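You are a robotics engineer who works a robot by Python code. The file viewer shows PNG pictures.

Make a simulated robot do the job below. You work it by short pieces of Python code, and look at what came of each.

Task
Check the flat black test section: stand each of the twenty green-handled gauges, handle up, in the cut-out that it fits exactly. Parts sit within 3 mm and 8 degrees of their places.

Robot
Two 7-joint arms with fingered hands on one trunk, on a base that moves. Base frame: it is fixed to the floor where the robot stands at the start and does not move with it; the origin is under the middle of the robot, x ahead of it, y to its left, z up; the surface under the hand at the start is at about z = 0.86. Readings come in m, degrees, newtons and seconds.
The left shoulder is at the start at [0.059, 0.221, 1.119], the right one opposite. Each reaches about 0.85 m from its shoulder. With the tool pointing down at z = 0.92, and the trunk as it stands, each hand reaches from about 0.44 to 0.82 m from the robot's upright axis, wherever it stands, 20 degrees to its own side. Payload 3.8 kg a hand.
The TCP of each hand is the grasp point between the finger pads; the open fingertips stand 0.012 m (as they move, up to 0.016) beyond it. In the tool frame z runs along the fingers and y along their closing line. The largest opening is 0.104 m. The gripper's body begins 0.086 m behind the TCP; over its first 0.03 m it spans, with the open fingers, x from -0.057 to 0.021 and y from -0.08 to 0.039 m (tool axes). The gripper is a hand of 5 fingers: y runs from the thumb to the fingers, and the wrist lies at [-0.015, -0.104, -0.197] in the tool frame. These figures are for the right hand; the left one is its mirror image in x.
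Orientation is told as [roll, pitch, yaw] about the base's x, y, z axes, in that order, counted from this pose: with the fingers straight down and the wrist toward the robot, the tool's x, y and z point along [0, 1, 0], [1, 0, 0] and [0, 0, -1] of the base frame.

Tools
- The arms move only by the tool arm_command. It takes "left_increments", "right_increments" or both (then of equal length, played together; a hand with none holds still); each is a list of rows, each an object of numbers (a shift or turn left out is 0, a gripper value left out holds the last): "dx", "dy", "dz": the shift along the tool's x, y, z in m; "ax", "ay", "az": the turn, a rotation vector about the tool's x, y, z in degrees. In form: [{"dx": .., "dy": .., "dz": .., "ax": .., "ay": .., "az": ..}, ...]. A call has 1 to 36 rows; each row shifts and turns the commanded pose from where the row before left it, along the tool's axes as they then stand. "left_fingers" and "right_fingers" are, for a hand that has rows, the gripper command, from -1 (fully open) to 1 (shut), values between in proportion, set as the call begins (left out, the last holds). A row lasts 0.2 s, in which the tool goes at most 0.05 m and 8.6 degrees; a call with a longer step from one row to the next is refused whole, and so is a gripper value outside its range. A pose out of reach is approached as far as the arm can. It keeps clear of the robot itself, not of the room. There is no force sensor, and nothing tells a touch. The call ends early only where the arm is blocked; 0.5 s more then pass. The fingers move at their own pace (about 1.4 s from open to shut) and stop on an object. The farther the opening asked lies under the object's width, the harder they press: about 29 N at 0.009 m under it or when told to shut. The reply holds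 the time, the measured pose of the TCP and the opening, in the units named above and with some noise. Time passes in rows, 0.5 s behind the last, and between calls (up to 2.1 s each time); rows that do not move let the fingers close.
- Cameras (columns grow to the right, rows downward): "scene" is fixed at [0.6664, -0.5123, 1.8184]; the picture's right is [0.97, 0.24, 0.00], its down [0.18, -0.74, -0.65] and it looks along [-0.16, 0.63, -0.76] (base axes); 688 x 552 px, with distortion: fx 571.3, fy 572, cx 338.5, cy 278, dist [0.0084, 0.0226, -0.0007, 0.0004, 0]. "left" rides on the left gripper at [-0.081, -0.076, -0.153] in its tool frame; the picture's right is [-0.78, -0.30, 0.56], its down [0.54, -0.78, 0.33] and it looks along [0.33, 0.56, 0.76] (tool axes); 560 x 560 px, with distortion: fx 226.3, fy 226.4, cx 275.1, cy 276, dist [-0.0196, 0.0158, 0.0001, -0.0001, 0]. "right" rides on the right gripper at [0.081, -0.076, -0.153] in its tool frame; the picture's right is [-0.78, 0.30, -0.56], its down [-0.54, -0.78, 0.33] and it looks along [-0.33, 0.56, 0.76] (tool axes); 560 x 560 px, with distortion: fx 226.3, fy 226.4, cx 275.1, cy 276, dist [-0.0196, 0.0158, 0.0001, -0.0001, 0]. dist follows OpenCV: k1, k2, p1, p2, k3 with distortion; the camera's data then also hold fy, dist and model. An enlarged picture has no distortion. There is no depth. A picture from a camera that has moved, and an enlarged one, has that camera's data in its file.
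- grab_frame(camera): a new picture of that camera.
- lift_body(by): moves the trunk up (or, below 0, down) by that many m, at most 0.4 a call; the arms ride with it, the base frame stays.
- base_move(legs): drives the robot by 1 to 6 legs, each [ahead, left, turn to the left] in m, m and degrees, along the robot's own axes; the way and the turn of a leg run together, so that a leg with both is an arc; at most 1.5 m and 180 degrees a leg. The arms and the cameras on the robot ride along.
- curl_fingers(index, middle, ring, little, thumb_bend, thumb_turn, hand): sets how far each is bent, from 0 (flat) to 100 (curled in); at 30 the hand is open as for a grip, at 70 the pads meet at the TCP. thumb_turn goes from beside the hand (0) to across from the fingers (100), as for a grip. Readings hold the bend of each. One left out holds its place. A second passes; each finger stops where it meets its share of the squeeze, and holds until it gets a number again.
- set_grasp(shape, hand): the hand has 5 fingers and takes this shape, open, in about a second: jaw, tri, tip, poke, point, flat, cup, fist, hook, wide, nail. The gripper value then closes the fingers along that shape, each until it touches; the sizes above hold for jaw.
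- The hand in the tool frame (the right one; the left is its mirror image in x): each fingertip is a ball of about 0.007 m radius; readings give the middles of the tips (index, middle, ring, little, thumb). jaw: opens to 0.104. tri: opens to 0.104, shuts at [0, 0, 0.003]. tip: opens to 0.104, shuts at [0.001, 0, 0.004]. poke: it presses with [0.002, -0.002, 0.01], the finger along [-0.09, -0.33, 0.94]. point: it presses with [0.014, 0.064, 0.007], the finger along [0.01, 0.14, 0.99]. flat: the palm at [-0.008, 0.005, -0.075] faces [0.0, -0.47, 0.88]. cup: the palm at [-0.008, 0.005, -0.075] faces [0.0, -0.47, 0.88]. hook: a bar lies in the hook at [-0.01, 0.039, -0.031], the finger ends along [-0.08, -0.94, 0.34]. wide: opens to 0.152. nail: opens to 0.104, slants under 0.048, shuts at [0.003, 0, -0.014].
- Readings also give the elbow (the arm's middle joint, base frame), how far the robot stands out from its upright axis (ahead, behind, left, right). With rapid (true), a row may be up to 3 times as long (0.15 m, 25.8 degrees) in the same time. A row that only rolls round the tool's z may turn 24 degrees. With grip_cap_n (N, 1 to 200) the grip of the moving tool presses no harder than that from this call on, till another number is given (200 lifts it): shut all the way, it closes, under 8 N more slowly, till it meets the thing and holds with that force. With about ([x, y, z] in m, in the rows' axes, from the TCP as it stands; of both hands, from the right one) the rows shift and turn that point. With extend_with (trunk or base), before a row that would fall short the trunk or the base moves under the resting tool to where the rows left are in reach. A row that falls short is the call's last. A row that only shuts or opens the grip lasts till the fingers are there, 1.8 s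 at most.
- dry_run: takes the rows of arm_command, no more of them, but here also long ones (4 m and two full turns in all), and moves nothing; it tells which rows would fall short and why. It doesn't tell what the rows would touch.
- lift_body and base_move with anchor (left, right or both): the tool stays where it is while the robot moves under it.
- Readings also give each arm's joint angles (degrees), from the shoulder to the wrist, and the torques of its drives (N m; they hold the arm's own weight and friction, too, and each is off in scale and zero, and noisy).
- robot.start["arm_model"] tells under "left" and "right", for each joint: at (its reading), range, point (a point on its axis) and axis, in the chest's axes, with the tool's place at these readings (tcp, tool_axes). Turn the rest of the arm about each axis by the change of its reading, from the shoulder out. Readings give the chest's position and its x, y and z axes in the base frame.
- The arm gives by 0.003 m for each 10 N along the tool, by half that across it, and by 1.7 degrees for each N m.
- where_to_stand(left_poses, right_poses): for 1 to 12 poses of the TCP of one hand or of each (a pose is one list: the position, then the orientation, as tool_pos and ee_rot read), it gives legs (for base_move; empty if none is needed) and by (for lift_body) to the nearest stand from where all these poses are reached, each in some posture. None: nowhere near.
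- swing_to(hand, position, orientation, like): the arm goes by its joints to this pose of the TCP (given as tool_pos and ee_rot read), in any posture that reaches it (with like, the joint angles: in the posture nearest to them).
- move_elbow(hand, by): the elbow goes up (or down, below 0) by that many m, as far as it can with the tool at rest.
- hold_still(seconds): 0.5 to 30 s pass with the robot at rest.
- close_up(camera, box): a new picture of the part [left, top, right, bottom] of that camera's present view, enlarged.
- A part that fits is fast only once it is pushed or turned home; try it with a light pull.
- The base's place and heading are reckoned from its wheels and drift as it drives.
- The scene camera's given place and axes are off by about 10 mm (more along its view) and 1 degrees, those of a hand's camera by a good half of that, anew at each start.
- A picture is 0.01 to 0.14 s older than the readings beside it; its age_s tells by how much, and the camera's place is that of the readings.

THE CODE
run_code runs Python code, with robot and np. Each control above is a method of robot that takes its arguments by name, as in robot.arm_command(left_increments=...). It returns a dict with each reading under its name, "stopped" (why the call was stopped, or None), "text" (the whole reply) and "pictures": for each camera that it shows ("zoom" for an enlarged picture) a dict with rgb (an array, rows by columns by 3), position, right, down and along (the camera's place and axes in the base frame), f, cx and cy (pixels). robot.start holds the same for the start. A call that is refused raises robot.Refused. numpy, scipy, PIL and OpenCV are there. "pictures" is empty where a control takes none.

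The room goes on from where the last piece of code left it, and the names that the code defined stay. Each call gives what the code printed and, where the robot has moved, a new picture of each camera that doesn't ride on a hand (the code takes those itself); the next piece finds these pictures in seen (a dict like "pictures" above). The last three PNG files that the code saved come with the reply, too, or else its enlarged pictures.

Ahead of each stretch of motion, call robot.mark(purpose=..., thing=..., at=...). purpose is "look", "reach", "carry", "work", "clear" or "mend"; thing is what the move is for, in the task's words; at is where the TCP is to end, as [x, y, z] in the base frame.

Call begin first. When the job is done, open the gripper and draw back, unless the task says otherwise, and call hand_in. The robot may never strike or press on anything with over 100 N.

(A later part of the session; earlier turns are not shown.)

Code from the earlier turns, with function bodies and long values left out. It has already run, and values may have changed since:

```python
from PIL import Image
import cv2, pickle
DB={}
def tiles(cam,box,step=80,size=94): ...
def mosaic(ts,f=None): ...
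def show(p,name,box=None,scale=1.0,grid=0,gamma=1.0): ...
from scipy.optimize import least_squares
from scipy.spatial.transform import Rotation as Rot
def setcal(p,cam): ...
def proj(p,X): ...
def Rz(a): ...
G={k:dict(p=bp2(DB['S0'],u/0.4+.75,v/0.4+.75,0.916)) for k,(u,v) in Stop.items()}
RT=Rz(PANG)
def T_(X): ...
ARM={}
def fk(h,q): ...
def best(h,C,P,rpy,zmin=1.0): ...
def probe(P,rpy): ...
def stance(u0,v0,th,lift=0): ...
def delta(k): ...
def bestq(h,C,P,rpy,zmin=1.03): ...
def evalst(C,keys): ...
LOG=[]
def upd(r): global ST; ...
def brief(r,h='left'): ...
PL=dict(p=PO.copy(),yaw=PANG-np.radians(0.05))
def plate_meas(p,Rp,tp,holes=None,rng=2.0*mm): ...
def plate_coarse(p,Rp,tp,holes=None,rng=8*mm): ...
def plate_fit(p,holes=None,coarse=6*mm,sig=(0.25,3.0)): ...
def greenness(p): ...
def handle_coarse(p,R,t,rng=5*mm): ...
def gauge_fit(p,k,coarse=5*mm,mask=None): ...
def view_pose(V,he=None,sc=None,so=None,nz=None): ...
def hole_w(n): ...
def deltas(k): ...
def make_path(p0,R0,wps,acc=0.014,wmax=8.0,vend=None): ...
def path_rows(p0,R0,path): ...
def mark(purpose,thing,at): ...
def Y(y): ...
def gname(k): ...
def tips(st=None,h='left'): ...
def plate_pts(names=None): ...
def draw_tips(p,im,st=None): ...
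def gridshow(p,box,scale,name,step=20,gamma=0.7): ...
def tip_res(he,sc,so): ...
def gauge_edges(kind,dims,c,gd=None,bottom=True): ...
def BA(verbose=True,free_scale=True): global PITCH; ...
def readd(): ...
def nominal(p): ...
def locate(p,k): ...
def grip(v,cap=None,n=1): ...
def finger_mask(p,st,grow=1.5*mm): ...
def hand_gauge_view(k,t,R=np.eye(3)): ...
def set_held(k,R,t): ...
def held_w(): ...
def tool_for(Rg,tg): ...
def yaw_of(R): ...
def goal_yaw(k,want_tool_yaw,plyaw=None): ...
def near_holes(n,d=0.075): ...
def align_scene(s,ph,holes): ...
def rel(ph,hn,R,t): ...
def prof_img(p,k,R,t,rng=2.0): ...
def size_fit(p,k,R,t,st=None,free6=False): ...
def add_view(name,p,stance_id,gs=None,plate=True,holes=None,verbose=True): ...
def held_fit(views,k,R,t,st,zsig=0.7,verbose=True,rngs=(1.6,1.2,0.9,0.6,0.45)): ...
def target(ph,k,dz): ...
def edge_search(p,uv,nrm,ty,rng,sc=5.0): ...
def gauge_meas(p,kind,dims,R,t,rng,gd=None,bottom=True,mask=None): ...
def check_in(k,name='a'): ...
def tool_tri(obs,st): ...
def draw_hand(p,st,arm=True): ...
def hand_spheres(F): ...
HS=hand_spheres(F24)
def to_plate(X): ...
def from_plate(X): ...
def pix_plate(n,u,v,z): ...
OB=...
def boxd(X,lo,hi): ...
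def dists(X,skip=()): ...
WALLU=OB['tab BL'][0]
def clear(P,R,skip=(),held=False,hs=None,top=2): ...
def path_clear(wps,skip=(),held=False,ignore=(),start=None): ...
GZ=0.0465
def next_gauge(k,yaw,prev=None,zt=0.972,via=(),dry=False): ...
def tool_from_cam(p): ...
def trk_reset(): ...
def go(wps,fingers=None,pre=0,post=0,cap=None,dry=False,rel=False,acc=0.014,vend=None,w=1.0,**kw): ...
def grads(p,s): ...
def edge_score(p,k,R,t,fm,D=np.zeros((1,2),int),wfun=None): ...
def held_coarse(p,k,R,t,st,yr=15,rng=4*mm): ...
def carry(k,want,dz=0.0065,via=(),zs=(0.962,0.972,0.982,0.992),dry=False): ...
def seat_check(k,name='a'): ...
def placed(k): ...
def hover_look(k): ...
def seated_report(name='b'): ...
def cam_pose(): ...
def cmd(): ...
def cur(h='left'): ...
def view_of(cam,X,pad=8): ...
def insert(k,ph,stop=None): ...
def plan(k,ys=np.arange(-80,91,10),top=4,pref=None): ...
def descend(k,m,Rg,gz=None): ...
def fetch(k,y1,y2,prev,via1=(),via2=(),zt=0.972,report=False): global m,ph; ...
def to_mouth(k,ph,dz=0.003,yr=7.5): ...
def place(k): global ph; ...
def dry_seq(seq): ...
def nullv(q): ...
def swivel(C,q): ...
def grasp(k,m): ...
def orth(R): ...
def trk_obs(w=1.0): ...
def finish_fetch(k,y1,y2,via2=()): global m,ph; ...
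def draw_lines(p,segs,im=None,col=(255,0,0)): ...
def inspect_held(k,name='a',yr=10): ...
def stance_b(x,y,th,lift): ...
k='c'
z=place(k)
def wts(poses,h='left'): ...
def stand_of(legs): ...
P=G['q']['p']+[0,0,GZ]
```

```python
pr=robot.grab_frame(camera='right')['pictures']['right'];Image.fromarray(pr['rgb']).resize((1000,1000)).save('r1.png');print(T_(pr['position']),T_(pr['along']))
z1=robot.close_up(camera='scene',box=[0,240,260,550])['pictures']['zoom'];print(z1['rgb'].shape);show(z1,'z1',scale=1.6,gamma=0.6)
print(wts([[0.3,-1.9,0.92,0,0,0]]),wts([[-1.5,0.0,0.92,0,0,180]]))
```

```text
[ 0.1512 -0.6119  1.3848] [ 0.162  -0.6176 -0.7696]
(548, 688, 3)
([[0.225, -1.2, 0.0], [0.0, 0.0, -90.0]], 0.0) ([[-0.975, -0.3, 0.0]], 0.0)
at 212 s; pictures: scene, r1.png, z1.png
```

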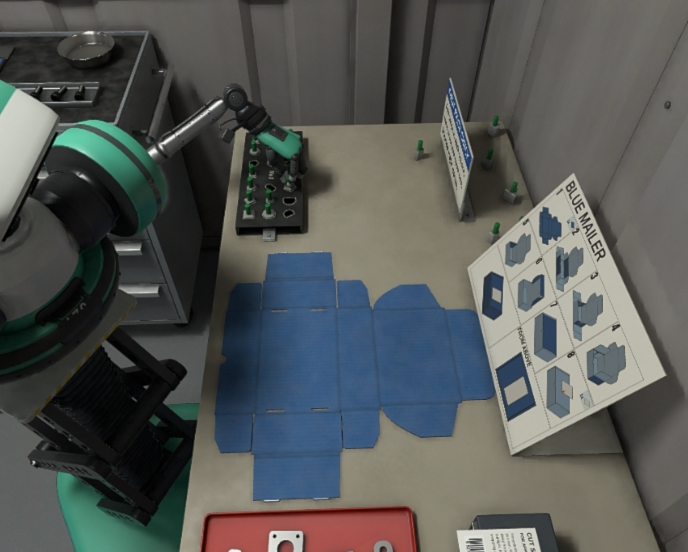

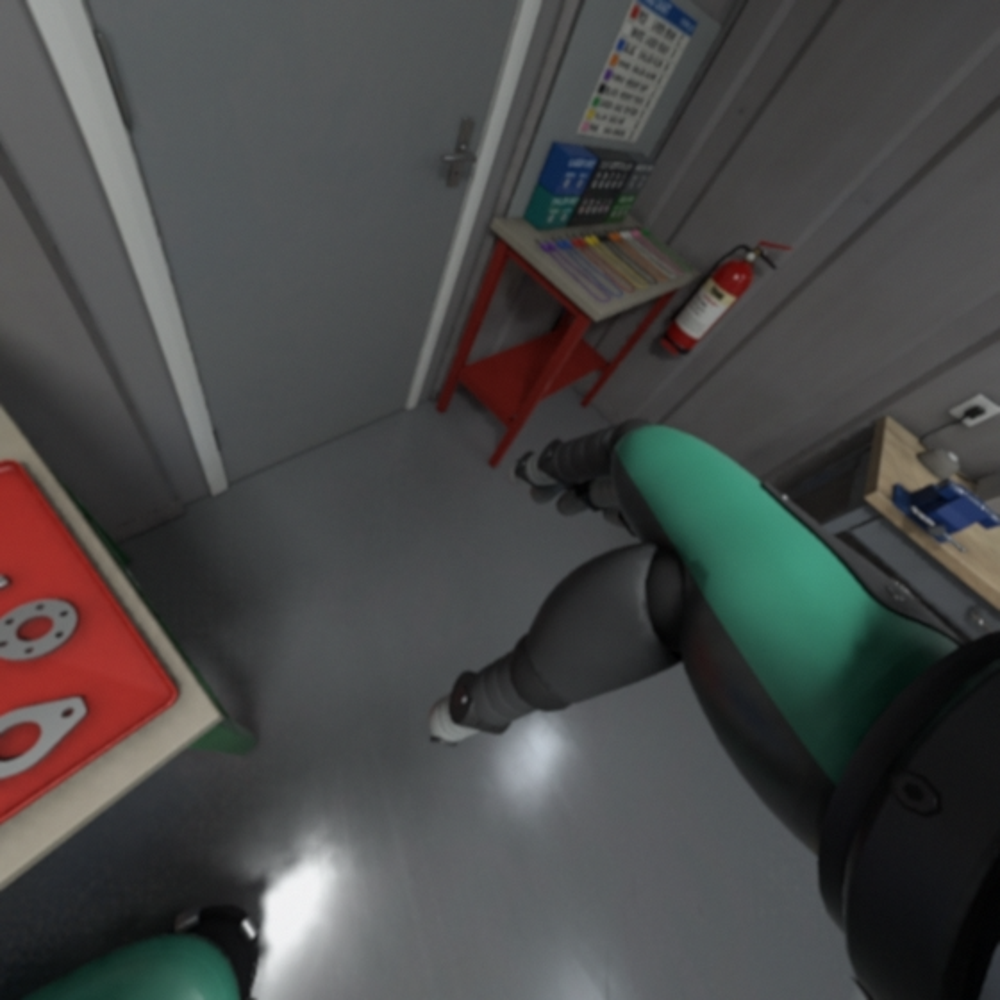

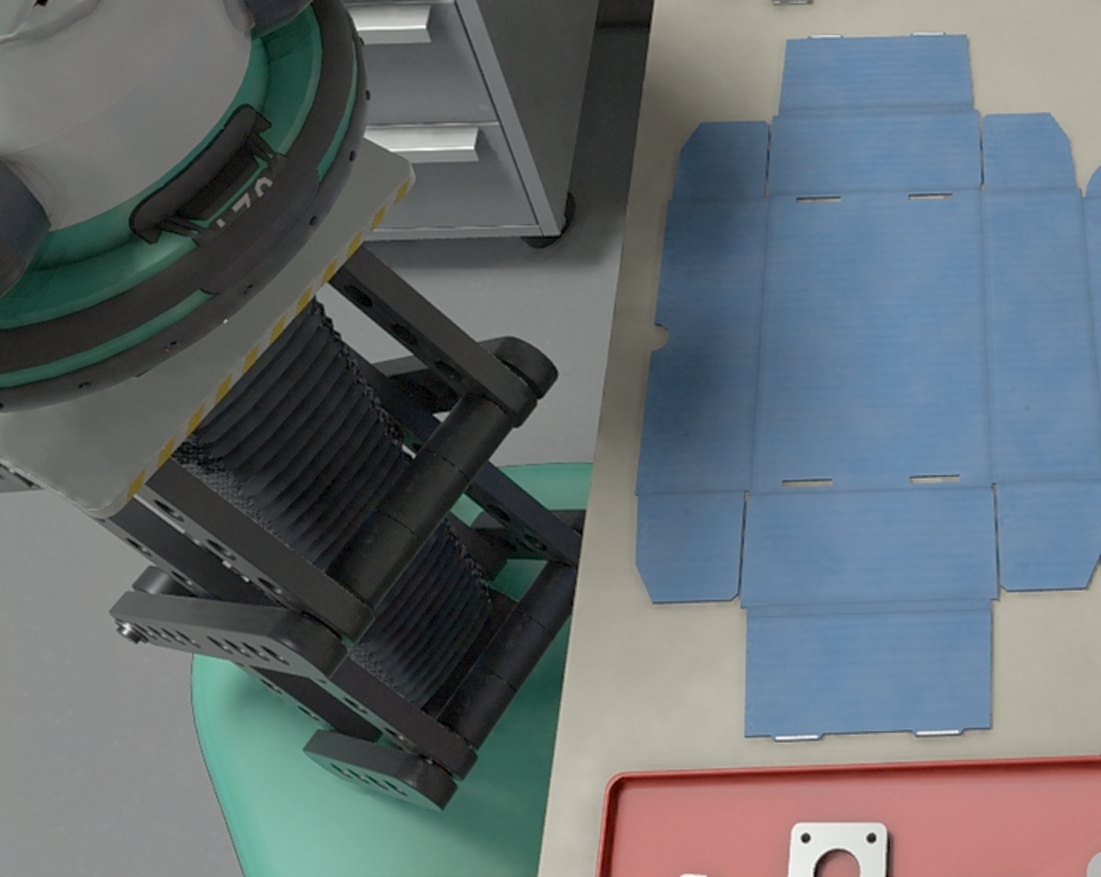

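```python
ts=tiles('right',[0,230,190,560]);pm=setcal(mosaic(ts,f=700),'right');print(pm['rgb'].shape);show(pm,'r2',gamma=0.55,scale=min(1,1100/max(pm['rgb'].shape)));DB['U2']=pm
for v in (0.0,0.3):
  for u in (0.9,0.95,1.0,1.05,1.1,1.15,1.2):
    P=RT@np.array([u,v,0.908]);l,b=wts([list(P)+[0,0,16]]);print(u,v,b,stand_of(l) if l is not None else None)
```

```text
(1017, 591, 3)
0.9 0.0 -0.1 ([0.131, -0.164], np.float64(-28.4))
0.95 0.0 -0.1 ([0.138, 0.004], np.float64(-43.4))
1.0 0.0 -0.1 ([0.138, 0.004], np.float64(-43.4))
1.05 0.0 None None
1.1 0.0 None None
1.15 0.0 None None
1.2 0.0 None None
0.9 0.3 -0.1 ([0.138, 0.004], np.float64(-28.4))
0.95 0.3 -0.1 ([0.138, 0.004], np.float64(-43.4))
1.0 0.3 -0.1 ([0.138, 0.004], np.float64(-43.4))
1.05 0.3 None None
1.1 0.3 None None
1.15 0.3 None None
1.2 0.3 None None
at 212 s; pictures: scene, r2.png
```

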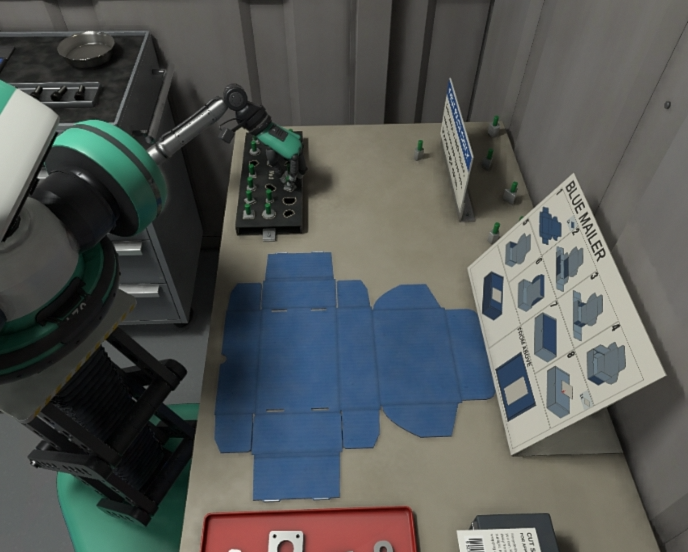

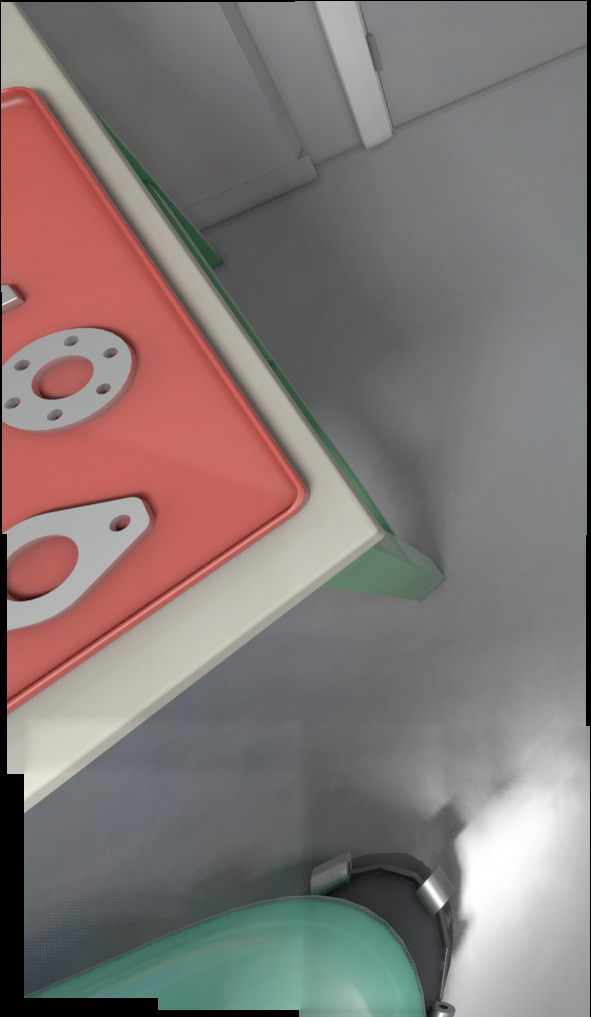

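```python
def ray_z(p,uv,z):
    uv=np.atleast_2d(uv).astype(float);d=np.c_[(uv[:,0]-p['cx'])/p['f'],(uv[:,1]-p['cy'])/p['f'],np.ones(len(uv))]@p['R'].T
    return p['t']+d*((z-p['t'][2])/d[:,2])[:,None]
p=DB['U2'];print('cam',T_(p['t']))
print('right foot',T_(ray_z(p,[(443,578),(423,600),(222,266)],0)).round(3))
print('corner top',T_(ray_z(p,[(381,532),(24,797)],0.86)).round(3))
print('wheel',T_(ray_z(p,[(330,872),(440,885),(445,1010)],0.09)).round(3))
p=DB['U1'];s=p['rgb'].shape[1]/1000;s2=p['rgb'].shape[0]/1000;print(p['rgb'].shape,T_(p['t']))
sc=lambda L:[(a*s,b*s2) for a,b in L]
print('left foot',T_(ray_z(p,sc([(445,600),(432,618),(425,585)]),0)).round(3))
print('wheel',T_(ray_z(p,sc([(735,290),(885,358)]),0.09)).round(3),'shell',T_(ray_z(p,sc([(812,245),(870,295),(1000,352)]),0.2)).round(3))
print('skirting',T_(ray_z(p,sc([(105,725),(520,995)]),0)).round(3))
print('cab top',T_(ray_z(p,sc([(958,737),(708,992),(995,748)]),0.98)).round(3))
Image.fromarray(show(p,None,box=[100*s,480*s2,520*s,720*s2],scale=1100/(420*s),gamma=0.45)).save('u3.png')
print(ST['robot x, y, heading'],stand_of([]))
```

```text
cam [ 0.1572 -0.6167  1.3822]
right foot [[ 0.279 -0.571 -0.   ]
 [ 0.274 -0.538  0.   ]
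 [ 0.911 -0.573  0.   ]]
corner top [[ 0.246 -0.589  0.86 ]
 [ 0.249 -0.441  0.86 ]]
wheel [[ 0.096 -0.339  0.09 ]
 [-0.007 -0.407  0.09 ]
 [-0.103 -0.356  0.09 ]]
(2545, 1529, 3) [0.1971 0.5263 1.0904]
left foot [[0.287 0.597 0.   ]
 [0.284 0.628 0.   ]
 [0.311 0.587 0.   ]]
wheel [[0.287 0.048 0.09 ]
 [0.165 0.114 0.09 ]] shell [[0.258 0.024 0.2  ]
 [0.204 0.083 0.2  ]
 [0.121 0.13  0.2  ]]
skirting [[0.452 0.995 0.   ]
 [0.042 0.993 0.   ]]
cab top [[0.174 0.526 0.98 ]
 [0.174 0.563 0.98 ]
 [0.172 0.526 0.98 ]]
[0.0254, -0.0879, -12.4] ([-0.001, -0.091], np.float64(-28.4))
at 212 s; pictures: u3.png
```

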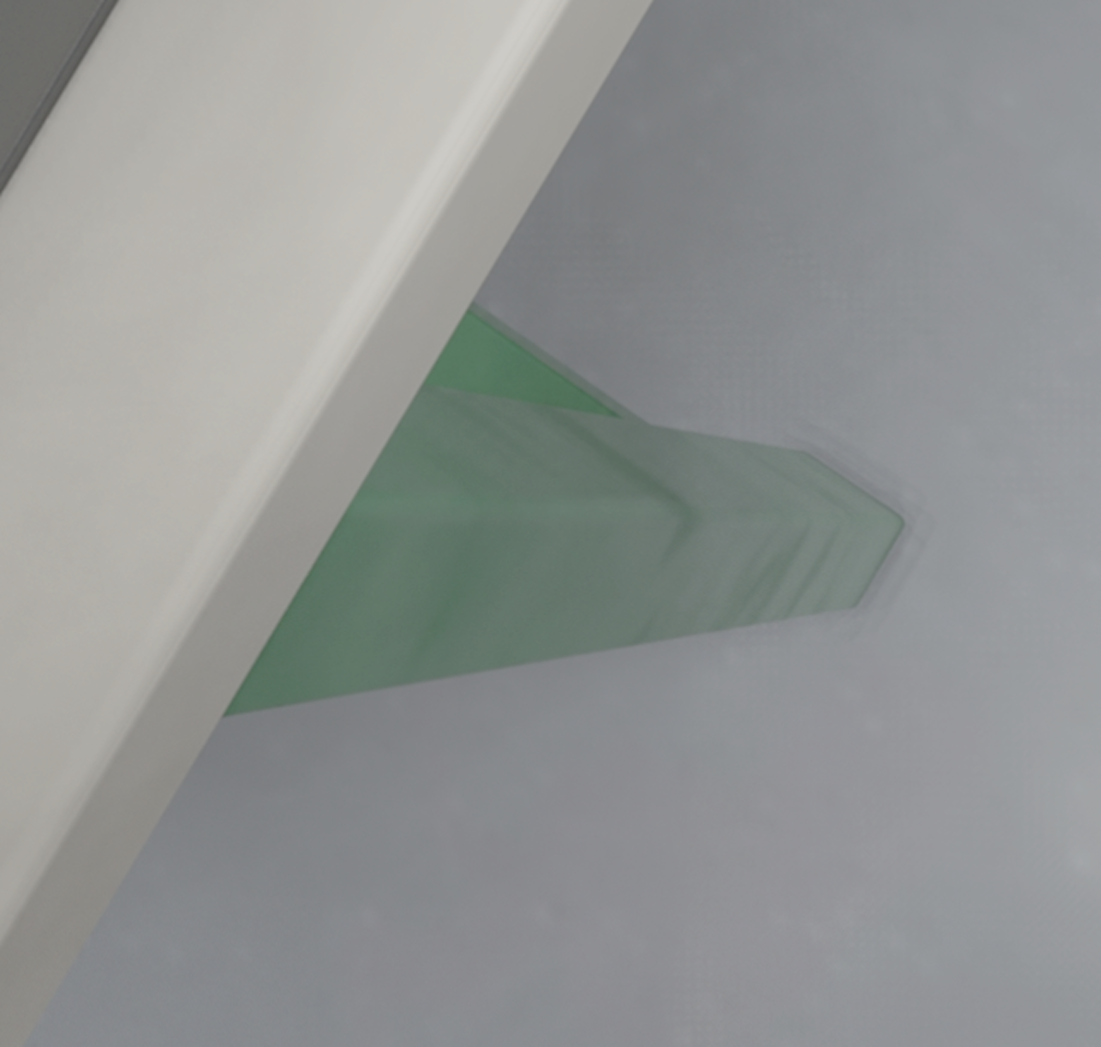

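```python
ts=tiles('scene',[0,250,215,540]);pm=setcal(mosaic(ts,f=2400),'scene');print(pm['rgb'].shape);DB['body']=pm
im=(255*(pm['rgb']/255.)**0.5).astype(np.uint8).copy()
for x in range(0,im.shape[1],100):
    cv2.line(im,(x,0),(x,8),(255,255,0),1);cv2.putText(im,str(x),(x+2,22),0,0.45,(255,255,0),1)
for y in range(0,im.shape[0],100):
    cv2.line(im,(0,y),(8,y),(255,255,0),1);cv2.putText(im,str(y),(10,y+4),0,0.45,(255,255,0),1)
for x in range(0,im.shape[1],100):
    for y in range(0,im.shape[0],100): cv2.circle(im,(x,y),2,(255,255,0),-1)
Image.fromarray(im).save('body.png')
```

```text
(1214, 901, 3)
at 212 s; pictures: body.png
```

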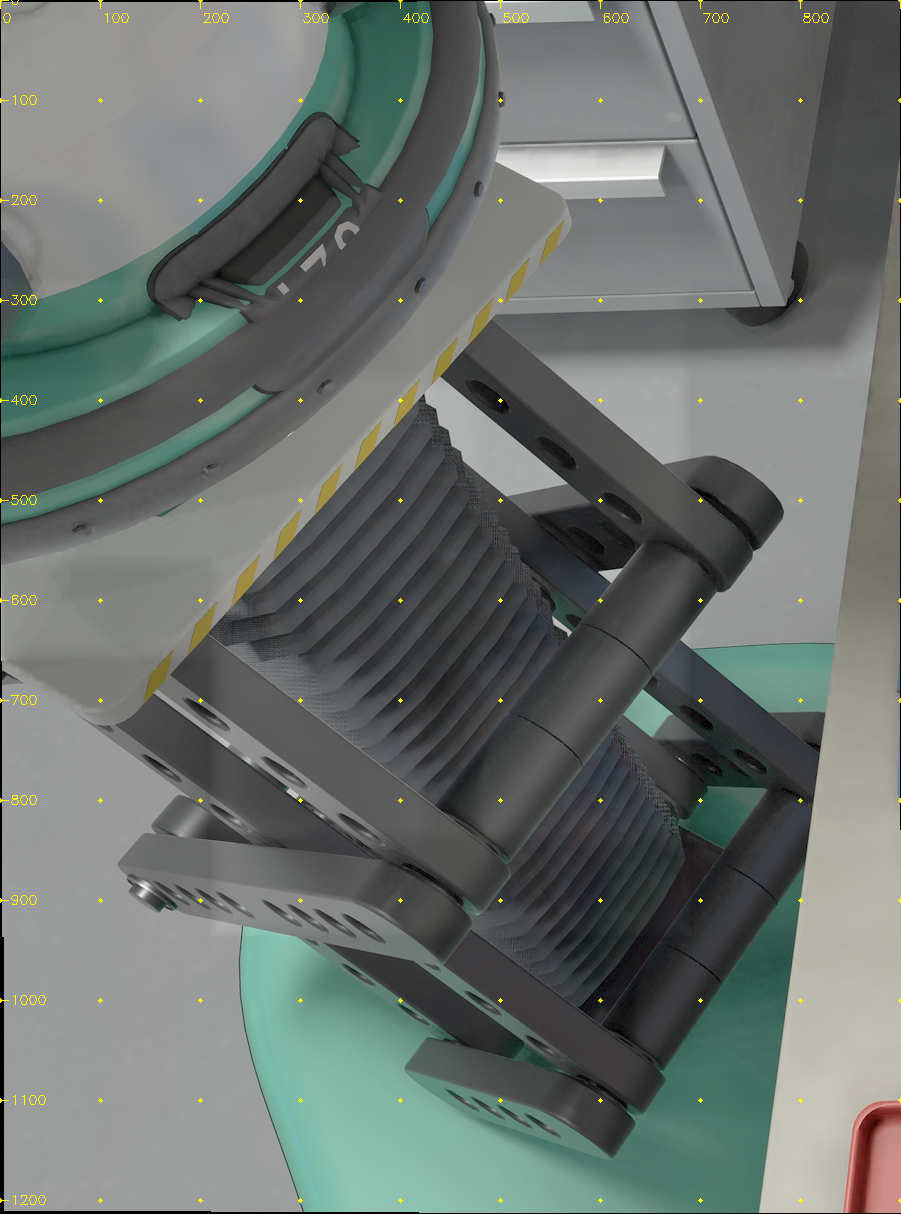

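```python
p=DB['body'];x0,y0,th0=ST['robot x, y, heading'];Rr=Rz(np.radians(th0));o0=np.array([x0,y0,0])
def sym(p,ul,ur,Rr=Rr,o0=o0):
    f=lambda x:(proj(p,np.array([[x[0],x[1],x[2]],[x[0],-x[1],x[2]]])@Rr.T+o0)-[ul,ur]).ravel()
    s=least_squares(f,[0.15,0.1,0.7]);return s.x.round(3),s.fun.round(1)
for n,a,b in (('upper seams',(655,670),(583,765)),('upper inner',(716,588),(510,860)),('upper outer',(783,510),(447,962)),('upper seams back',(583,625),(520,717)),('upper inner back',(647,540),(440,812)),('lower seams',(778,903),(722,982)),('lower seams back',(722,868),(670,947)),('platform',(570,215),(135,715))):
    print(n,*sym(p,a,b))
print(ST['trunk travel left (down, up)'],ST['chest position'],ST['stands out'])
for r in LOG[:3]: print(type(r),{a:r[a] for a in r if a in('t','stands out','chest position','trunk travel left (down, up)')} if isinstance(r,dict) else r)
```

```text
upper seams [0.146 0.027 0.752] [ 0.1  0.1 -0.1 -0.1]
upper inner [0.143 0.078 0.747] [ 0.4  0.3 -0.4 -0.3]
upper outer [0.149 0.127 0.75 ] [ 2.4  1.8 -2.1 -1.6]
upper seams back [0.112 0.025 0.77 ] [ 3.1  2.4 -3.  -2.4]
upper inner back [0.108 0.077 0.766] [ 2.7  2.2 -2.5 -2. ]
lower seams [0.145 0.026 0.462] [-0.8 -0.5  0.7  0.5]
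lower seams back [0.11  0.025 0.475] [ 1.2  0.8 -1.1 -0.8]
platform [0.077 0.134 0.945] [ 4.8  4.3 -4.1 -3.7]
[-0.254, 0.202] [0.0253, -0.0847, 1.1827] [0.504, 0.359, 0.661, 0.565]
<class 'dict'> {'t': 3.3, 'trunk travel left (down, up)': [-0.2, 0.256], 'stands out': [0.504, 0.32, 0.58, 0.574], 'chest position': [0.0204, -0.0001, 1.1248]}
<class 'dict'> {'t': 5.1, 'trunk travel left (down, up)': [-0.199, 0.257], 'stands out': [0.503, 0.359, 0.58, 0.573], 'chest position': [0.0435, -0.0881, 1.1253]}
<class 'dict'> {'t': 7.0, 'trunk travel left (down, up)': [-0.299, 0.157], 'stands out': [0.504, 0.359, 0.579, 0.571], 'chest position': [0.0148, -0.0824, 1.2263]}
at 212 s; pictures: none, as the robot has not moved
```

```python
for n in DB:
    p=DB[n]
    if isinstance(p,dict) and 'rgb' in p: print(n,p['rgb'].shape,round(p['f']),round(p['cx']),round(p['cy']),np.round(p['position'],2))
L=[(r['t'],r['trunk travel left (down, up)'],r['robot x, y, heading'],list(r.get('pictures',{}).keys())) for r in LOG[:8]];print(L)
print(robot.start['pictures'].keys())
```

```text
s0 (552, 688, 3) 571 338 278 [ 0.67 -0.51  1.82]
l0 (560, 560, 3) 226 275 276 [0.27 0.31 1.34]
r0 (560, 560, 3) 226 275 276 [0.35 0.13 1.33]
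l0plate (560, 560, 3) 548 85 -115 [0.27 0.31 1.34]
l0g (560, 560, 3) 664 250 253 [0.27 0.31 1.34]
s0a (548, 688, 3) 3414 230 1001 [ 0.67 -0.51  1.82]
s0b (548, 688, 3) 3408 231 643 [ 0.67 -0.51  1.82]
s0c (548, 688, 3) 3411 -276 881 [ 0.67 -0.51  1.82]
s0d (548, 688, 3) 3408 -484 583 [ 0.67 -0.51  1.82]
s0e (548, 688, 3) 3411 -544 1059 [ 0.67 -0.51  1.82]
s0f (548, 688, 3) 3411 -127 -846 [ 0.67 -0.51  1.82]
s0g (548, 688, 3) 3414 708 971 [ 0.67 -0.51  1.82]
L0 (3309, 2302, 3) 1339 626 1634 [0.27 0.31 1.34]
S0 (3282, 3085, 3) 3411 1007 1652 [ 0.67 -0.51  1.82]
R0 (2964, 2371, 3) 1339 1628 1633 [0.35 0.13 1.33]
a (560, 560, 3) 226 275 276 [0.35 0.16 1.44]
b (548, 688, 3) 1206 735 164 [ 0.67 -0.51  1.82]
c (560, 560, 3) 649 773 -253 [ 0.39 -0.39  1.33]
S1 (785, 688, 3) 3410 678 952 [ 0.67 -0.51  1.82]
S2 (951, 1256, 3) 3421 888 1656 [ 0.67 -0.51  1.82]
L1 (2367, 1547, 3) 1339 447 691 [0.35 0.16 1.44]
L2 (1952, 1696, 3) 1340 358 275 [0.29 0.34 1.1 ]
S3 (548, 688, 3) 3408 463 750 [ 0.67 -0.51  1.82]
L3 (560, 560, 3) 1345 286 48 [0.28 0.34 1.06]
S4 (548, 688, 3) 3408 463 625 [ 0.67 -0.51  1.82]
L5 (643, 560, 3) 1341 281 -95 [0.11 0.34 1.09]
S5 (547, 688, 3) 3411 821 697 [ 0.67 -0.51  1.82]
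L6 (1012, 585, 3) 1340 293 -6 [0.12 0.32 1.09]
U1 (2545, 1529, 3) 1339 -146 869 [0.05 0.56 1.09]
Lsign (1197, 1158, 3) 1339 1628 988 [0.11 0.51 1.06]
Lc (560, 560, 3) 226 275 276 [0.36 0.56 1.09]
Ln (559, 560, 3) 1340 227 1321 [0.36 0.56 1.09]
U2 (1017, 591, 3) 700 851 144 [ 0.32 -0.54  1.38]
body (1214, 901, 3) 2400 1418 117 [ 0.67 -0.51  1.82]
[(3.3, [-0.2, 0.256], [-0.0039, -0.0011, 0.1], []), (5.1, [-0.199, 0.257], [0.0254, -0.0881, -12.4], []), (7.0, [-0.299, 0.157], [0.0254, -0.0879, -12.4], []), (7.8, [-0.299, 0.157], [0.0254, -0.088, -12.4], []), (11.1, [-0.299, 0.157], [0.0254, -0.088, -12.4], []), (12.2, [-0.299, 0.157], [0.0254, -0.088, -12.4], []), (13.9, [-0.299, 0.157], [0.0254, -0.088, -12.4], []), (16.3, [-0.299, 0.157], [0.0254, -0.088, -12.4], [])]
dict_keys(['scene', 'right', 'left'])
at 212 s; pictures: none, as the robot has not moved
```

```python
def gridded(p,name,gam=0.5,step=100):
    im=(255*(p['rgb']/255.)**gam).astype(np.uint8).copy()
    for x in range(0,im.shape[1],step): cv2.putText(im,str(x),(x+2,14),0,0.45,(255,255,0),1)
    for y in range(step,im.shape[0],step): cv2.putText(im,str(y),(4,y+4),0,0.45,(255,255,0),1)
    for x in range(0,im.shape[1],step):
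        for y in range(0,im.shape[0],step): cv2.circle(im,(x,y),2,(255,255,0),-1)
    Image.fromarray(im).save(name+'.png')
def subpic(p,box,s):
    q={a:p[a] for a in('position','right','down','along')};q['rgb']=cv2.resize(p['rgb'][box[1]:box[3],box[0]:box[2]],None,fx=s,fy=s,interpolation=cv2.INTER_CUBIC)
    q.update(f=p['f']*s,cx=(p['cx']-box[0]+0.5)*s-0.5,cy=(p['cy']-box[1]+0.5)*s-0.5);return setcal(q,'scene')
b0=subpic(DB['s0'],[0,200,240,500],4);gridded(b0,'b0')
bb=dict(DB['b']);setcal(bb,'scene');gridded(bb,'b1')
sc01=[r for r in LOG if r.get('pictures') and 'scene' in r['pictures']];print(len(sc01),[r['t'] for r in sc01][:5])
```

```text
0 []
at 212 s; pictures: b0.png, b1.png
```

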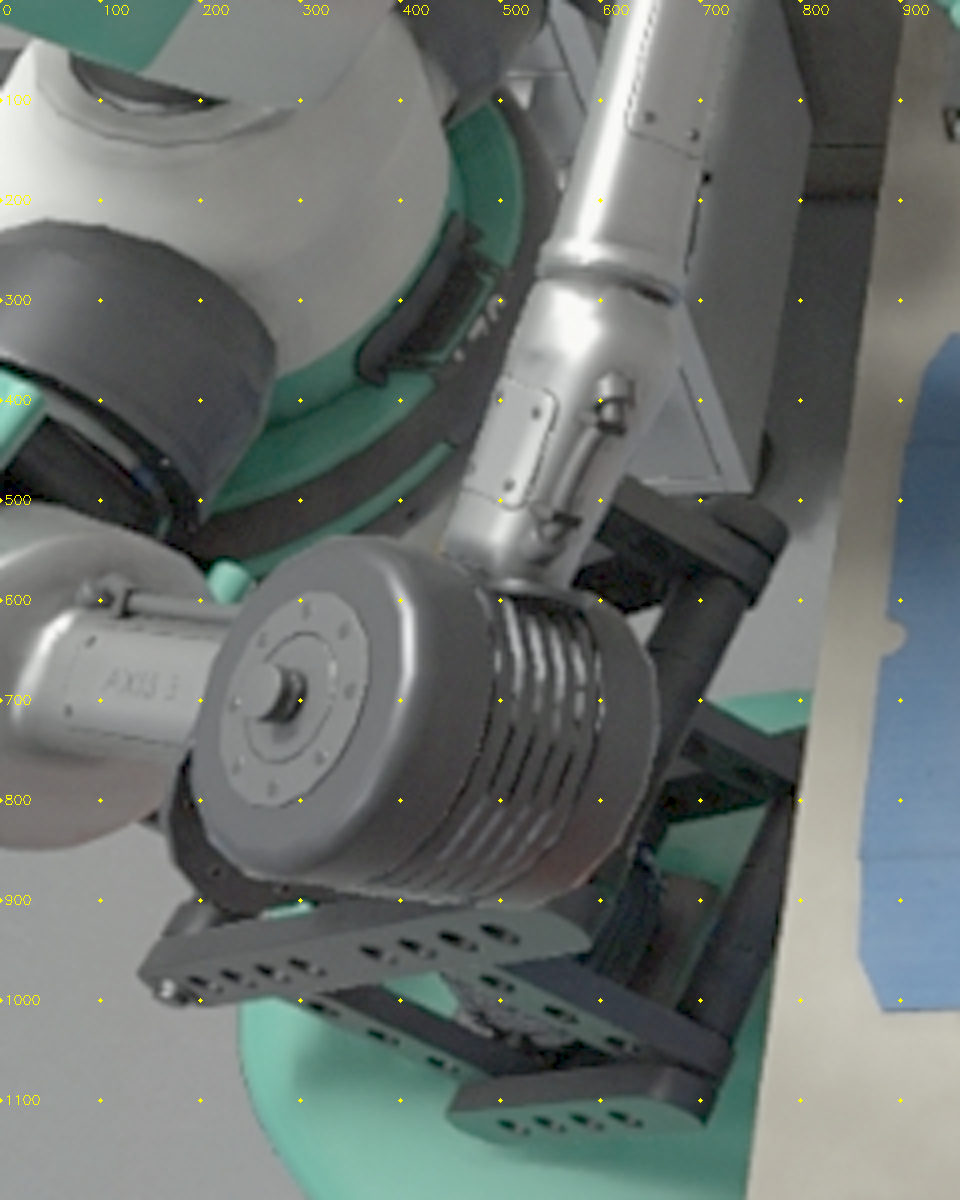

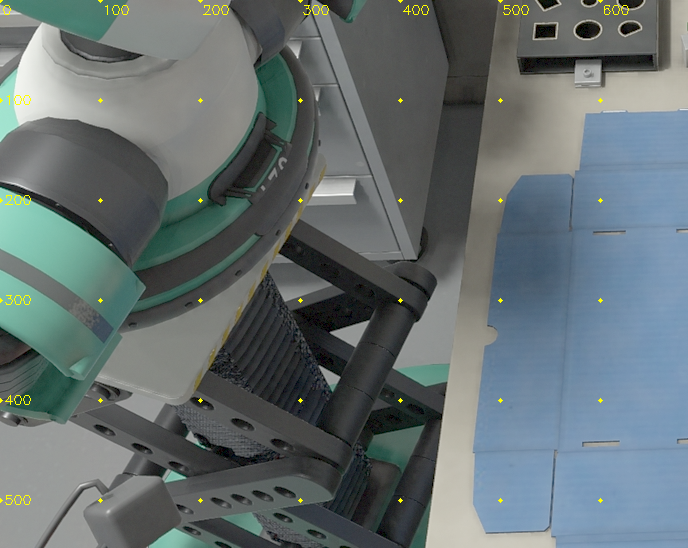

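```python
R00=Rz(np.radians(0.1));o00=np.array([-0.0039,-0.0011,0])
for n,a,b in (('upper outer',(436,280),(333,500)),('upper inner',(415,322),(350,447)),('platform',(326,165),(190,403))):
    print(n,*sym(bb,a,b,R00,o00))
def on_y(p,uv,y,Rr,o0):
    f=lambda x:(proj(p,np.array([[x[0],y,x[1]]])@Rr.T+o0)-[uv]).ravel()
    return least_squares(f,[0.1,0.7]).x.round(3)
print('lift0: rear pin',on_y(b0,(167,992),-0.135,np.eye(3),np.zeros(3)),'front tip',on_y(b0,(592,950),-0.127,np.eye(3),np.zeros(3)),'low front',on_y(b0,(708,1122),-0.127,np.eye(3),np.zeros(3)),'low rear',on_y(b0,(448,1112),-0.127,np.eye(3),np.zeros(3)))
p=DB['body'];print('lift.055: rear pin',on_y(p,(140,897),-0.135,Rr,o0),'front tip',on_y(p,(447,962),-0.127,Rr,o0),'low front',on_y(p,(612,1157),-0.127,Rr,o0),'low rear',on_y(p,(407,1072),-0.127,Rr,o0))
for uv in ((160,768),(228,815)): print('rear upper link hole',on_y(p,uv,-0.1,Rr,o0))
for uv in ((205,712),(283,772),(360,828)): print('front upper link hole',on_y(p,uv,-0.1,Rr,o0))
for uv in ((485,1003),(540,1050)): print('front lower link hole',on_y(p,uv,-0.1,Rr,o0))
for uv in ((205,405),(245,425),(287,445)): print('lift0 front upper link hole',on_y(bb,uv,-0.1,R00,o00))
for uv in ((493,982),(560,1013),(622,1043)): print('lift0 front lower link hole',on_y(b0,uv,-0.1,np.eye(3),np.zeros(3)))
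print('disc front',on_y(p,(422,286),0.0,Rr,o0),on_y(p,(323,388),0.0,Rr,o0), 'screws',sym(p,(422,286),(323,388)),sym(p,(479,190),(210,470)),sym(p,(501,100),(82,528)))
```

```text
upper outer [0.161 0.132 0.7  ] [ 1.7  0.8 -1.5 -0.7]
upper inner [0.156 0.077 0.699] [-1.6 -0.8  1.5  0.7]
platform [0.075 0.137 0.868] [ 2.6  1.5 -2.2 -1.3]
lift0: rear pin [-0.203  0.445] front tip [0.15  0.682] low front [0.157 0.439] low rear [-0.058  0.315]
lift.055: rear pin [-0.187  0.461] front tip [0.148 0.746] low front [0.143 0.45 ] low rear [-0.061  0.308]
rear upper link hole [-0.105  0.647]
rear upper link hole [-0.071  0.624]
front upper link hole [0.021 0.829]
front upper link hole [0.05  0.795]
front upper link hole [0.083 0.767]
front lower link hole [0.053 0.504]
front lower link hole [0.073 0.455]
lift0 front upper link hole [0.036 0.777]
lift0 front upper link hole [0.069 0.752]
lift0 front upper link hole [0.106 0.727]
lift0 front lower link hole [0.023 0.508]
lift0 front lower link hole [0.059 0.483]
lift0 front lower link hole [0.093 0.457]
disc front [0.181 1.126] [0.07  0.985] screws (array([0.13 , 0.026, 1.062]), array([-1.1, -1. ,  1. ,  0.9])) (array([0.12 , 0.072, 1.063]), array([-1.3, -1.2,  1.2,  1.1])) (array([0.099, 0.111, 1.067]), array([-1.6, -1.5,  1.4,  1.3]))
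at 212 s; pictures: none, as the robot has not moved
```

```python
ts=tiles('scene',[140,70,320,200]);pm=setcal(mosaic(ts,f=3400),'scene');DB['arm']=pm
P,R=cur();W=P+R@ARM['left']['wt'];E=np.array(ST['left_elbow']);print(W,E,np.linalg.norm(W-E),ARM['left']['wt'])
im=(255*(pm['rgb']/255.)**0.6).astype(np.uint8).copy()
def circ(im,p,X,r,col):
    u=proj(p,[X])[0];z=(X-p['t'])@p['R'][:,2];cv2.circle(im,(int(u[0]),int(u[1])),int(p['f']*r/z),col,1,cv2.LINE_AA)
for s in np.linspace(0,0.25,11): circ(im,pm,W+(E-W)/np.linalg.norm(E-W)*s,0.025,(255,255,0))
for c,r_ in zip(*HS): circ(im,pm,P+R@c,r_,(255,0,0))
Image.fromarray(im).save('arm.png');show(pm,'arm0',gamma=0.6)
```

```text
[0.1768 0.4898 1.104 ] [-0.0431  0.2781  0.9826] 0.3284716876984522 [ 0.015  -0.1044 -0.1972]
at 212 s; pictures: arm.png, arm0.png
```

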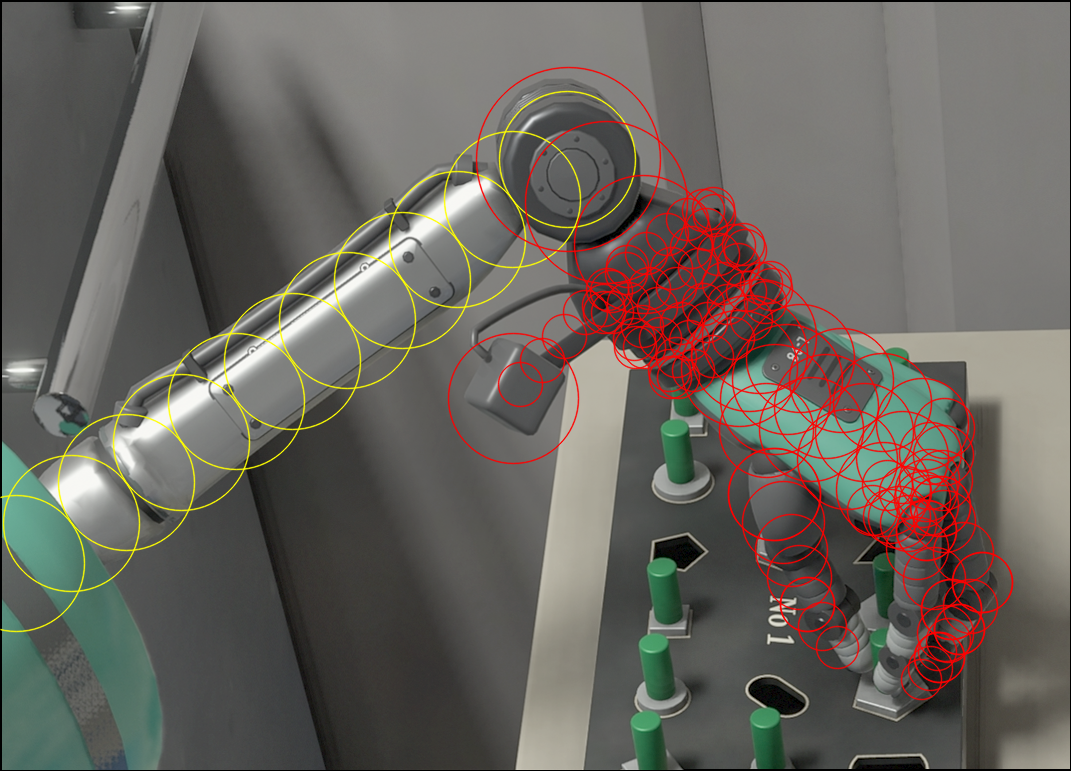

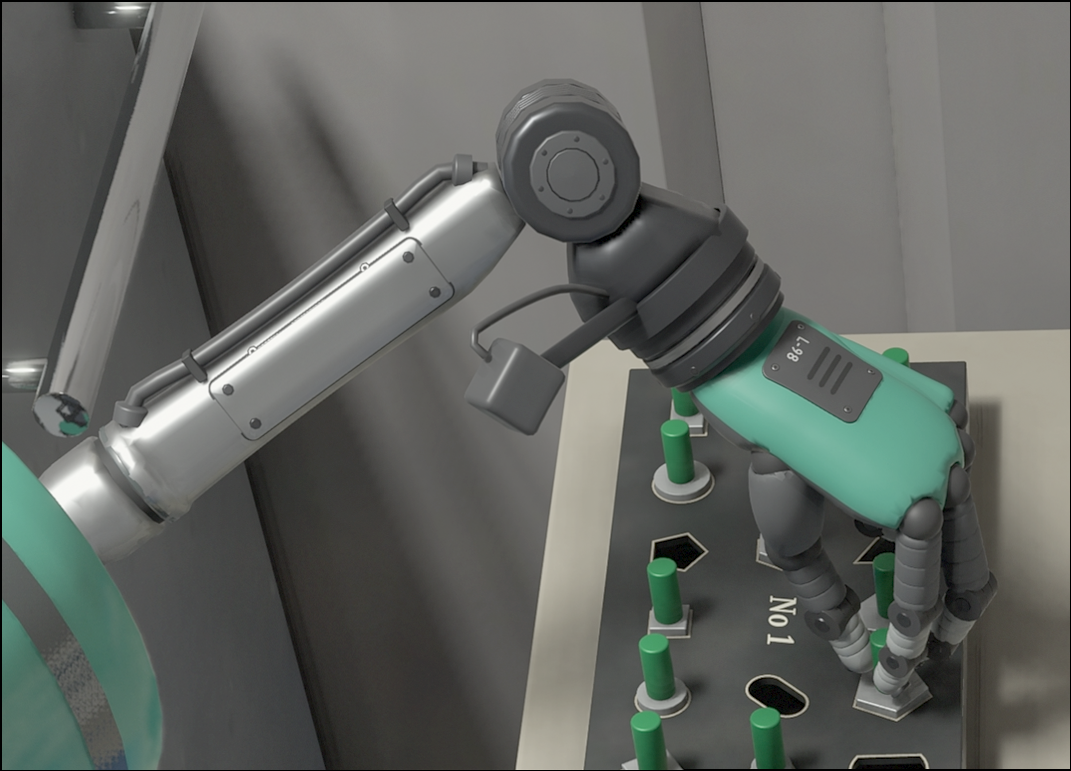

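```python
PY=np.degrees(PL['yaw'])
def YT(yaw,tx=0,ty=0): return Y(yaw)@Rot.from_euler('xy',[tx,ty],degrees=True).as_matrix()
print('tx=+10 tool z in base',(YT(0,10)@[0,0,1]).round(2),'ty=+10',(YT(0,0,10)@[0,0,1]).round(2))
for kk in 'enropq':
    P=G[kk]['p']+[0,0,GZ];print(kk,G[kk]['hole'],T_(P).round(3),'deltas',np.round(deltas(kk)))
    for y in range(-40,101,10):
        W=T_(P+Y(y)@ARM['left']['wt'])
        print('   yaw',y,'wrist',W[:2].round(3),clear(P,Y(y),skip=(kk,),top=2),clear(P+[0,0,0.03],Y(y),skip=(kk,),top=1),clear(P+[0,0,0.08],Y(y),skip=(kk,),top=1))
```

```text
gn1', 18.0)] [('sign1', 18.0)]
   yaw 70 wrist [0.669 0.42 ] [('sign1', 21.7), ('table', 36.1)] [('sign1', 21.7)] [('sign1', 21.7)]
   yaw 80 wrist [0.683 0.409] [('sign1', 8.8), ('table', 36.1)] [('sign1', 26.4)] [('sign1', 26.4)]
   yaw 90 wrist [0.699 0.4  ] [('sign1', -0.1), ('table', 36.1)] [('sign1', 29.8)] [('sign1', 31.7)]
   yaw 100 wrist [0.717 0.393] [('sign1', 0.7), ('table', 36.1)] [('sign1', 30.2)] [('sign1', 37.7)]
n C3 [0.874 0.194 0.908] deltas [-97. -25.  47.]
   yaw -40 wrist [0.829 0.29 ] [('sign1', -0.3), ('r', 25.1)] [('sign1', 14.5)] [('sign2', 34.0)]
   yaw -30 wrist [0.813 0.28 ] [('sign1', -8.0), ('r', 25.8)] [('sign1', 7.9)] [('sign1', 34.7)]
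   yaw -20 wrist [0.799 0.269] [('sign1', -8.0), ('r', 24.7)] [('sign1', 3.8)] [('sign1', 35.5)]
   yaw -10 wrist [0.787 0.254] [('sign1', -5.9), ('r', 20.2)] [('sign1', 2.7)] [('sign1', 38.0)]
   yaw 0 wrist [0.778 0.238] [('sign1', -3.8), ('r', 16.4)] [('sign1', 5.9)] [('sign1', 41.9)]
   yaw 10 wrist [0.772 0.221] [('sign1', 5.4), ('r', 13.6)] [('sign1', 13.1)] [('sign1', 45.3)]
   yaw 20 wrist [0.769 0.203] [('r', 12.9), ('sign1', 16.5)] [('sign1', 20.7)] [('sign1', 45.3)]
   yaw 30 wrist [0.769 0.185] [('r', 14.4), ('sign1', 27.0)] [('sign1', 27.2)] [('sign1', 40.3)]
   yaw 40 wrist [0.772 0.166] [('r', 16.4), ('sign1', 31.7)] [('r', 31.6)] [('sign1', 36.9)]
   yaw 50 wrist [0.779 0.149] [('r', 15.9), ('sign1', 33.8)] [('r', 30.8)] [('sign1', 35.6)]
   yaw 60 wrist [0.788 0.133] [('r', 16.9), ('sign2', 20.4)] [('r', 31.0)] [('sign1', 35.7)]
   yaw 70 wrist [0.8   0.119] [('sign2', 2.0), ('r', 19.4)] [('sign2', 17.0)] [('sign1', 33.2)]
   yaw 80 wrist [0.814 0.108] [('sign2', -15.9), ('r', 23.0)] [('sign2', -0.9)] [('sign2', 24.7)]
   yaw 90 wrist [0.83  0.098] [('sign2', -23.0), ('r', 26.7)] [('sign2', -17.8)] [('sign2', 11.8)]
   yaw 100 wrist [0.847 0.092] [('sign2', -23.0), ('wall', 21.3)] [('sign2', -23.0)] [('sign2', 7.1)]
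r B5 [0.933 0.211 0.908] deltas [47.]
   yaw -40 wrist [0.888 0.306] [('wall', 4.4), ('sign1', 9.5)] [('wall', 4.4)] [('wall', 4.4)]
   yaw -30 wrist [0.872 0.297] [('wall', 6.3), ('sign1', 26.9)] [('wall', 6.3)] [('wall', 6.3)]
   yaw -20 wrist [0.858 0.285] [('wall', 9.5), ('n', 33.5)] [('wall', 9.5)] [('wall', 9.5)]
   yaw -10 wrist [0.847 0.271] [('wall', 8.2), ('sign1', 28.5)] [('wall', 8.2)] [('wall', 8.2)]
   yaw 0 wrist [0.838 0.255] [('wall', 6.9), ('sign1', 22.8)] [('wall', 6.9)] [('wall', 6.9)]
   yaw 10 wrist [0.831 0.237] [('wall', 7.0), ('n', 20.5)] [('wall', 7.0)] [('wall', 7.0)]
   yaw 20 wrist [0.828 0.219] [('wall', 8.4), ('n', 17.9)] [('wall', 8.4)] [('wall', 8.4)]
   yaw 30 wrist [0.828 0.201] [('wall', 11.1), ('n', 16.8)] [('wall', 11.1)] [('wall', 11.1)]
   yaw 40 wrist [0.832 0.183] [('sign2', 5.1), ('wall', 13.1)] [('wall', 13.1)] [('wall', 13.1)]
   yaw 50 wrist [0.838 0.166] [('sign2', -12.7), ('wall', 14.8)] [('sign2', 2.3)] [('wall', 14.8)]
   yaw 60 wrist [0.847 0.15 ] [('sign2', -23.0), ('wall', 17.6)] [('sign2', -16.1)] [('sign2', 12.8)]
   yaw 70 wrist [0.859 0.136] [('sign2', -23.0), ('wall', 19.5)] [('sign2', -23.0)] [('sign2', 7.1)]
   yaw 80 wrist [0.874 0.124] [('sign2', -23.0), ('wall', -1.1)] [('sign2', -23.0)] [('wall', -1.1)]
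   yaw 90 wrist [0.89  0.115] [('sign2', -23.0), ('wall', -20.6)] [('wall', -20.6)] [('wall', -20.6)]
   yaw 100 wrist [0.907 0.109] [('wall', -38.2), ('sign2', -19.4)] [('wall', -38.2)] [('wall', -38.2)]
o A3 [0.944 0.327 0.908] deltas [-66.  54.]
   yaw -40 wrist [0.899 0.423] [('wall', -5.6), ('sign1', 2.5)] [('wall', -5.6)] [('wall', -5.6)]
   yaw -30 wrist [0.883 0.413] [('wall', -3.7), ('sign1', 1.6)] [('wall', -3.7)] [('wall', -3.7)]
   yaw -20 wrist [0.869 0.402] [('wall', -0.5), ('sign1', 2.2)] [('wall', -0.5)] [('wall', -0.5)]
   yaw -10 wrist [0.858 0.387] [('wall', -1.8), ('sign1', 4.9)] [('wall', -1.8)] [('wall', -1.8)]
   yaw 0 wrist [0.849 0.371] [('wall', -3.1), ('sign1', 10.8)] [('wall', -3.1)] [('wall', -3.1)]
   yaw 10 wrist [0.842 0.354] [('wall', -3.0), ('sign1', 21.0)] [('wall', -3.0)] [('wall', -3.0)]
   yaw 20 wrist [0.839 0.336] [('wall', -1.6), ('sign1', 23.5)] [('wall', -1.6)] [('wall', -1.6)]
   yaw 30 wrist [0.839 0.318] [('wall', 1.1), ('sign1', 23.4)] [('wall', 1.1)] [('wall', 1.1)]
   yaw 40 wrist [0.843 0.299] [('wall', 3.1), ('sign1', 25.4)] [('wall', 3.1)] [('wall', 3.1)]
   yaw 50 wrist [0.849 0.282] [('wall', 4.8), ('sign1', 28.8)] [('wall', 4.8)] [('wall', 4.8)]
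   yaw 60 wrist [0.858 0.266] [('wall', 7.5), ('sign1', 34.1)] [('wall', 7.5)] [('wall', 7.5)]
   yaw 70 wrist [0.87  0.252] [('wall', 9.5), ('table', 36.1)] [('wall', 9.5)] [('wall', 9.5)]
   yaw 80 wrist [0.884 0.241] [('wall', -11.1), ('table', 36.1)] [('wall', -11.1)] [('wall', -11.1)]
   yaw 90 wrist [0.9   0.232] [('wall', -30.6), ('table', 36.1)] [('wall', -30.6)] [('wall', -30.6)]
   yaw 100 wrist [0.918 0.225] [('wall', -48.2), ('table', 36.1)] [('wall', -48.2)] [('wall', -48.2)]
p A2 [0.914 0.453 0.908] deltas [-61.  59.]
   yaw -40 wrist [0.868 0.548] [('sign1', 2.9), ('wall', 26.2)] [('wall', 26.2)] [('wall', 26.2)]
   yaw -30 wrist [0.852 0.539] [('sign1', 4.0), ('wall', 28.1)] [('wall', 28.1)] [('wall', 28.1)]
   yaw -20 wrist [0.838 0.527] [('sign1', 3.2), ('wall', 31.4)] [('sign1', 28.3)] [('wall', 31.4)]
   yaw -10 wrist [0.827 0.513] [('sign1', 1.0), ('wall', 30.0)] [('sign1', 21.0)] [('wall', 30.0)]
   yaw 0 wrist [0.818 0.497] [('sign1', -0.3), ('wall', 28.8)] [('sign1', 16.0)] [('wall', 28.8)]
   yaw 10 wrist [0.811 0.479] [('sign1', -3.7), ('wall', 28.9)] [('sign1', 12.1)] [('wall', 28.9)]
   yaw 20 wrist [0.808 0.461] [('sign1', -6.6), ('wall', 30.3)] [('sign1', 10.1)] [('wall', 30.3)]
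   yaw 30 wrist [0.809 0.443] [('sign1', -7.5), ('wall', 33.0)] [('sign1', 10.0)] [('wall', 33.0)]
   yaw 40 wrist [0.812 0.425] [('sign1', -6.3), ('wall', 35.0)] [('sign1', 10.8)] [('wall', 35.0)]
   yaw 50 wrist [0.818 0.407] [('sign1', -2.5), ('table', 36.1)] [('sign1', 12.9)] [('wall', 36.7)]
   yaw 60 wrist [0.828 0.392] [('sign1', 2.4), ('table', 36.1)] [('sign1', 17.4)] [('wall', 39.4)]
   yaw 70 wrist [0.839 0.378] [('sign1', 10.3), ('table', 36.1)] [('sign1', 22.6)] [('wall', 41.4)]
   yaw 80 wrist [0.854 0.366] [('sign1', 19.5), ('wall', 20.7)] [('wall', 20.7)] [('wall', 20.7)]
   yaw 90 wrist [0.87  0.357] [('wall', 1.3), ('sign1', 30.3)] [('wall', 1.3)] [('wall', 1.3)]
   yaw 100 wrist [0.887 0.351] [('wall', -16.3), ('table', 36.1)] [('wall', -16.3)] [('wall', -16.3)]
q A6 [0.957 0.588 0.908] deltas [-114.]
   yaw -40 wrist [0.912 0.684] [('wall', -16.1), ('sign1', 34.0)] [('wall', -16.1)] [('wall', -16.1)]
   yaw -30 wrist [0.896 0.674] [('wall', -14.2), ('sign1', 17.0)] [('wall', -14.2)] [('wall', -14.2)]
   yaw -20 wrist [0.882 0.662] [('wall', -11.0), ('sign1', 8.7)] [('wall', -11.0)] [('wall', -11.0)]
   yaw -10 wrist [0.87  0.648] [('wall', -12.3), ('sign1', 12.1)] [('wall', -12.3)] [('wall', -12.3)]
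   yaw 0 wrist [0.861 0.632] [('wall', -13.6), ('sign1', 19.2)] [('wall', -13.6)] [('wall', -13.6)]
   yaw 10 wrist [0.855 0.615] [('wall', -13.5), ('sign1', 29.7)] [('wall', -13.5)] [('wall', -13.5)]
   yaw 20 wrist [0.852 0.597] [('wall', -12.1), ('table', 36.1)] [('wall', -12.1)] [('wall', -12.1)]
   yaw 30 wrist [0.852 0.578] [('wall', -9.4), ('sign1', 32.3)] [('wall', -9.4)] [('wall', -9.4)]
   yaw 40 wrist [0.855 0.56 ] [('wall', -7.4), ('sign1', 32.8)] [('wall', -7.4)] [('wall', -7.4)]
   yaw 50 wrist [0.862 0.543] [('wall', -5.7), ('table', 36.1)] [('wall', -5.7)] [('wall', -5.7)]
   yaw 60 wrist [0.871 0.527] [('wall', -3.0), ('table', 36.1)] [('wall', -3.0)] [('wall', -3.0)]
   yaw 70 wrist [0.883 0.513] [('wall', -1.0), ('table', 36.1)] [('wall', -1.0)] [('wall', -1.0)]
   yaw 80 wrist [0.897 0.501] [('wall', -21.6), ('table', 36.1)] [('wall', -21.6)] [('wall', -21.6)]
   yaw 90 wrist [0.913 0.492] [('wall', -41.1), ('table', 36.1)] [('wall', -41.1)] [('wall', -41.1)]
   yaw 100 wrist [0.93  0.486] [('wall', -58.7), ('table', 36.1)] [('wall', -58.7)] [('wall', -58.7)]
at 212 s; pictures: none, as the robot has not moved
```

```python
p=DB['U2']
print('skirting foot',T_(ray_z(p,[(207,232),(318,178)],0)).round(3))
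print('door frame foot',T_(ray_z(p,[(366,149),(393,139)],0)).round(3),'door',T_(ray_z(p,[(395,130),(587,46)],0)).round(3))
ts=tiles('scene',[430,60,600,260]);pm=setcal(mosaic(ts,f=3000),'scene');DB['wallS']=pm;gridded(pm,'w1',gam=0.55)
ts=tiles('right',[0,150,200,330]);pm=setcal(mosaic(ts,f=1100),'right');DB['wallR']=pm;gridded(pm,'w2',gam=0.55)
```

```text
skirting foot [[ 0.98  -0.583  0.   ]
 [ 0.988 -0.756  0.   ]]
door frame foot [[ 1.003 -0.847  0.   ]
 [ 0.999 -0.895  0.   ]] door [[ 1.015 -0.908  0.   ]
 [ 1.016 -1.345  0.   ]]
at 212 s; pictures: w1.png, w2.png
```

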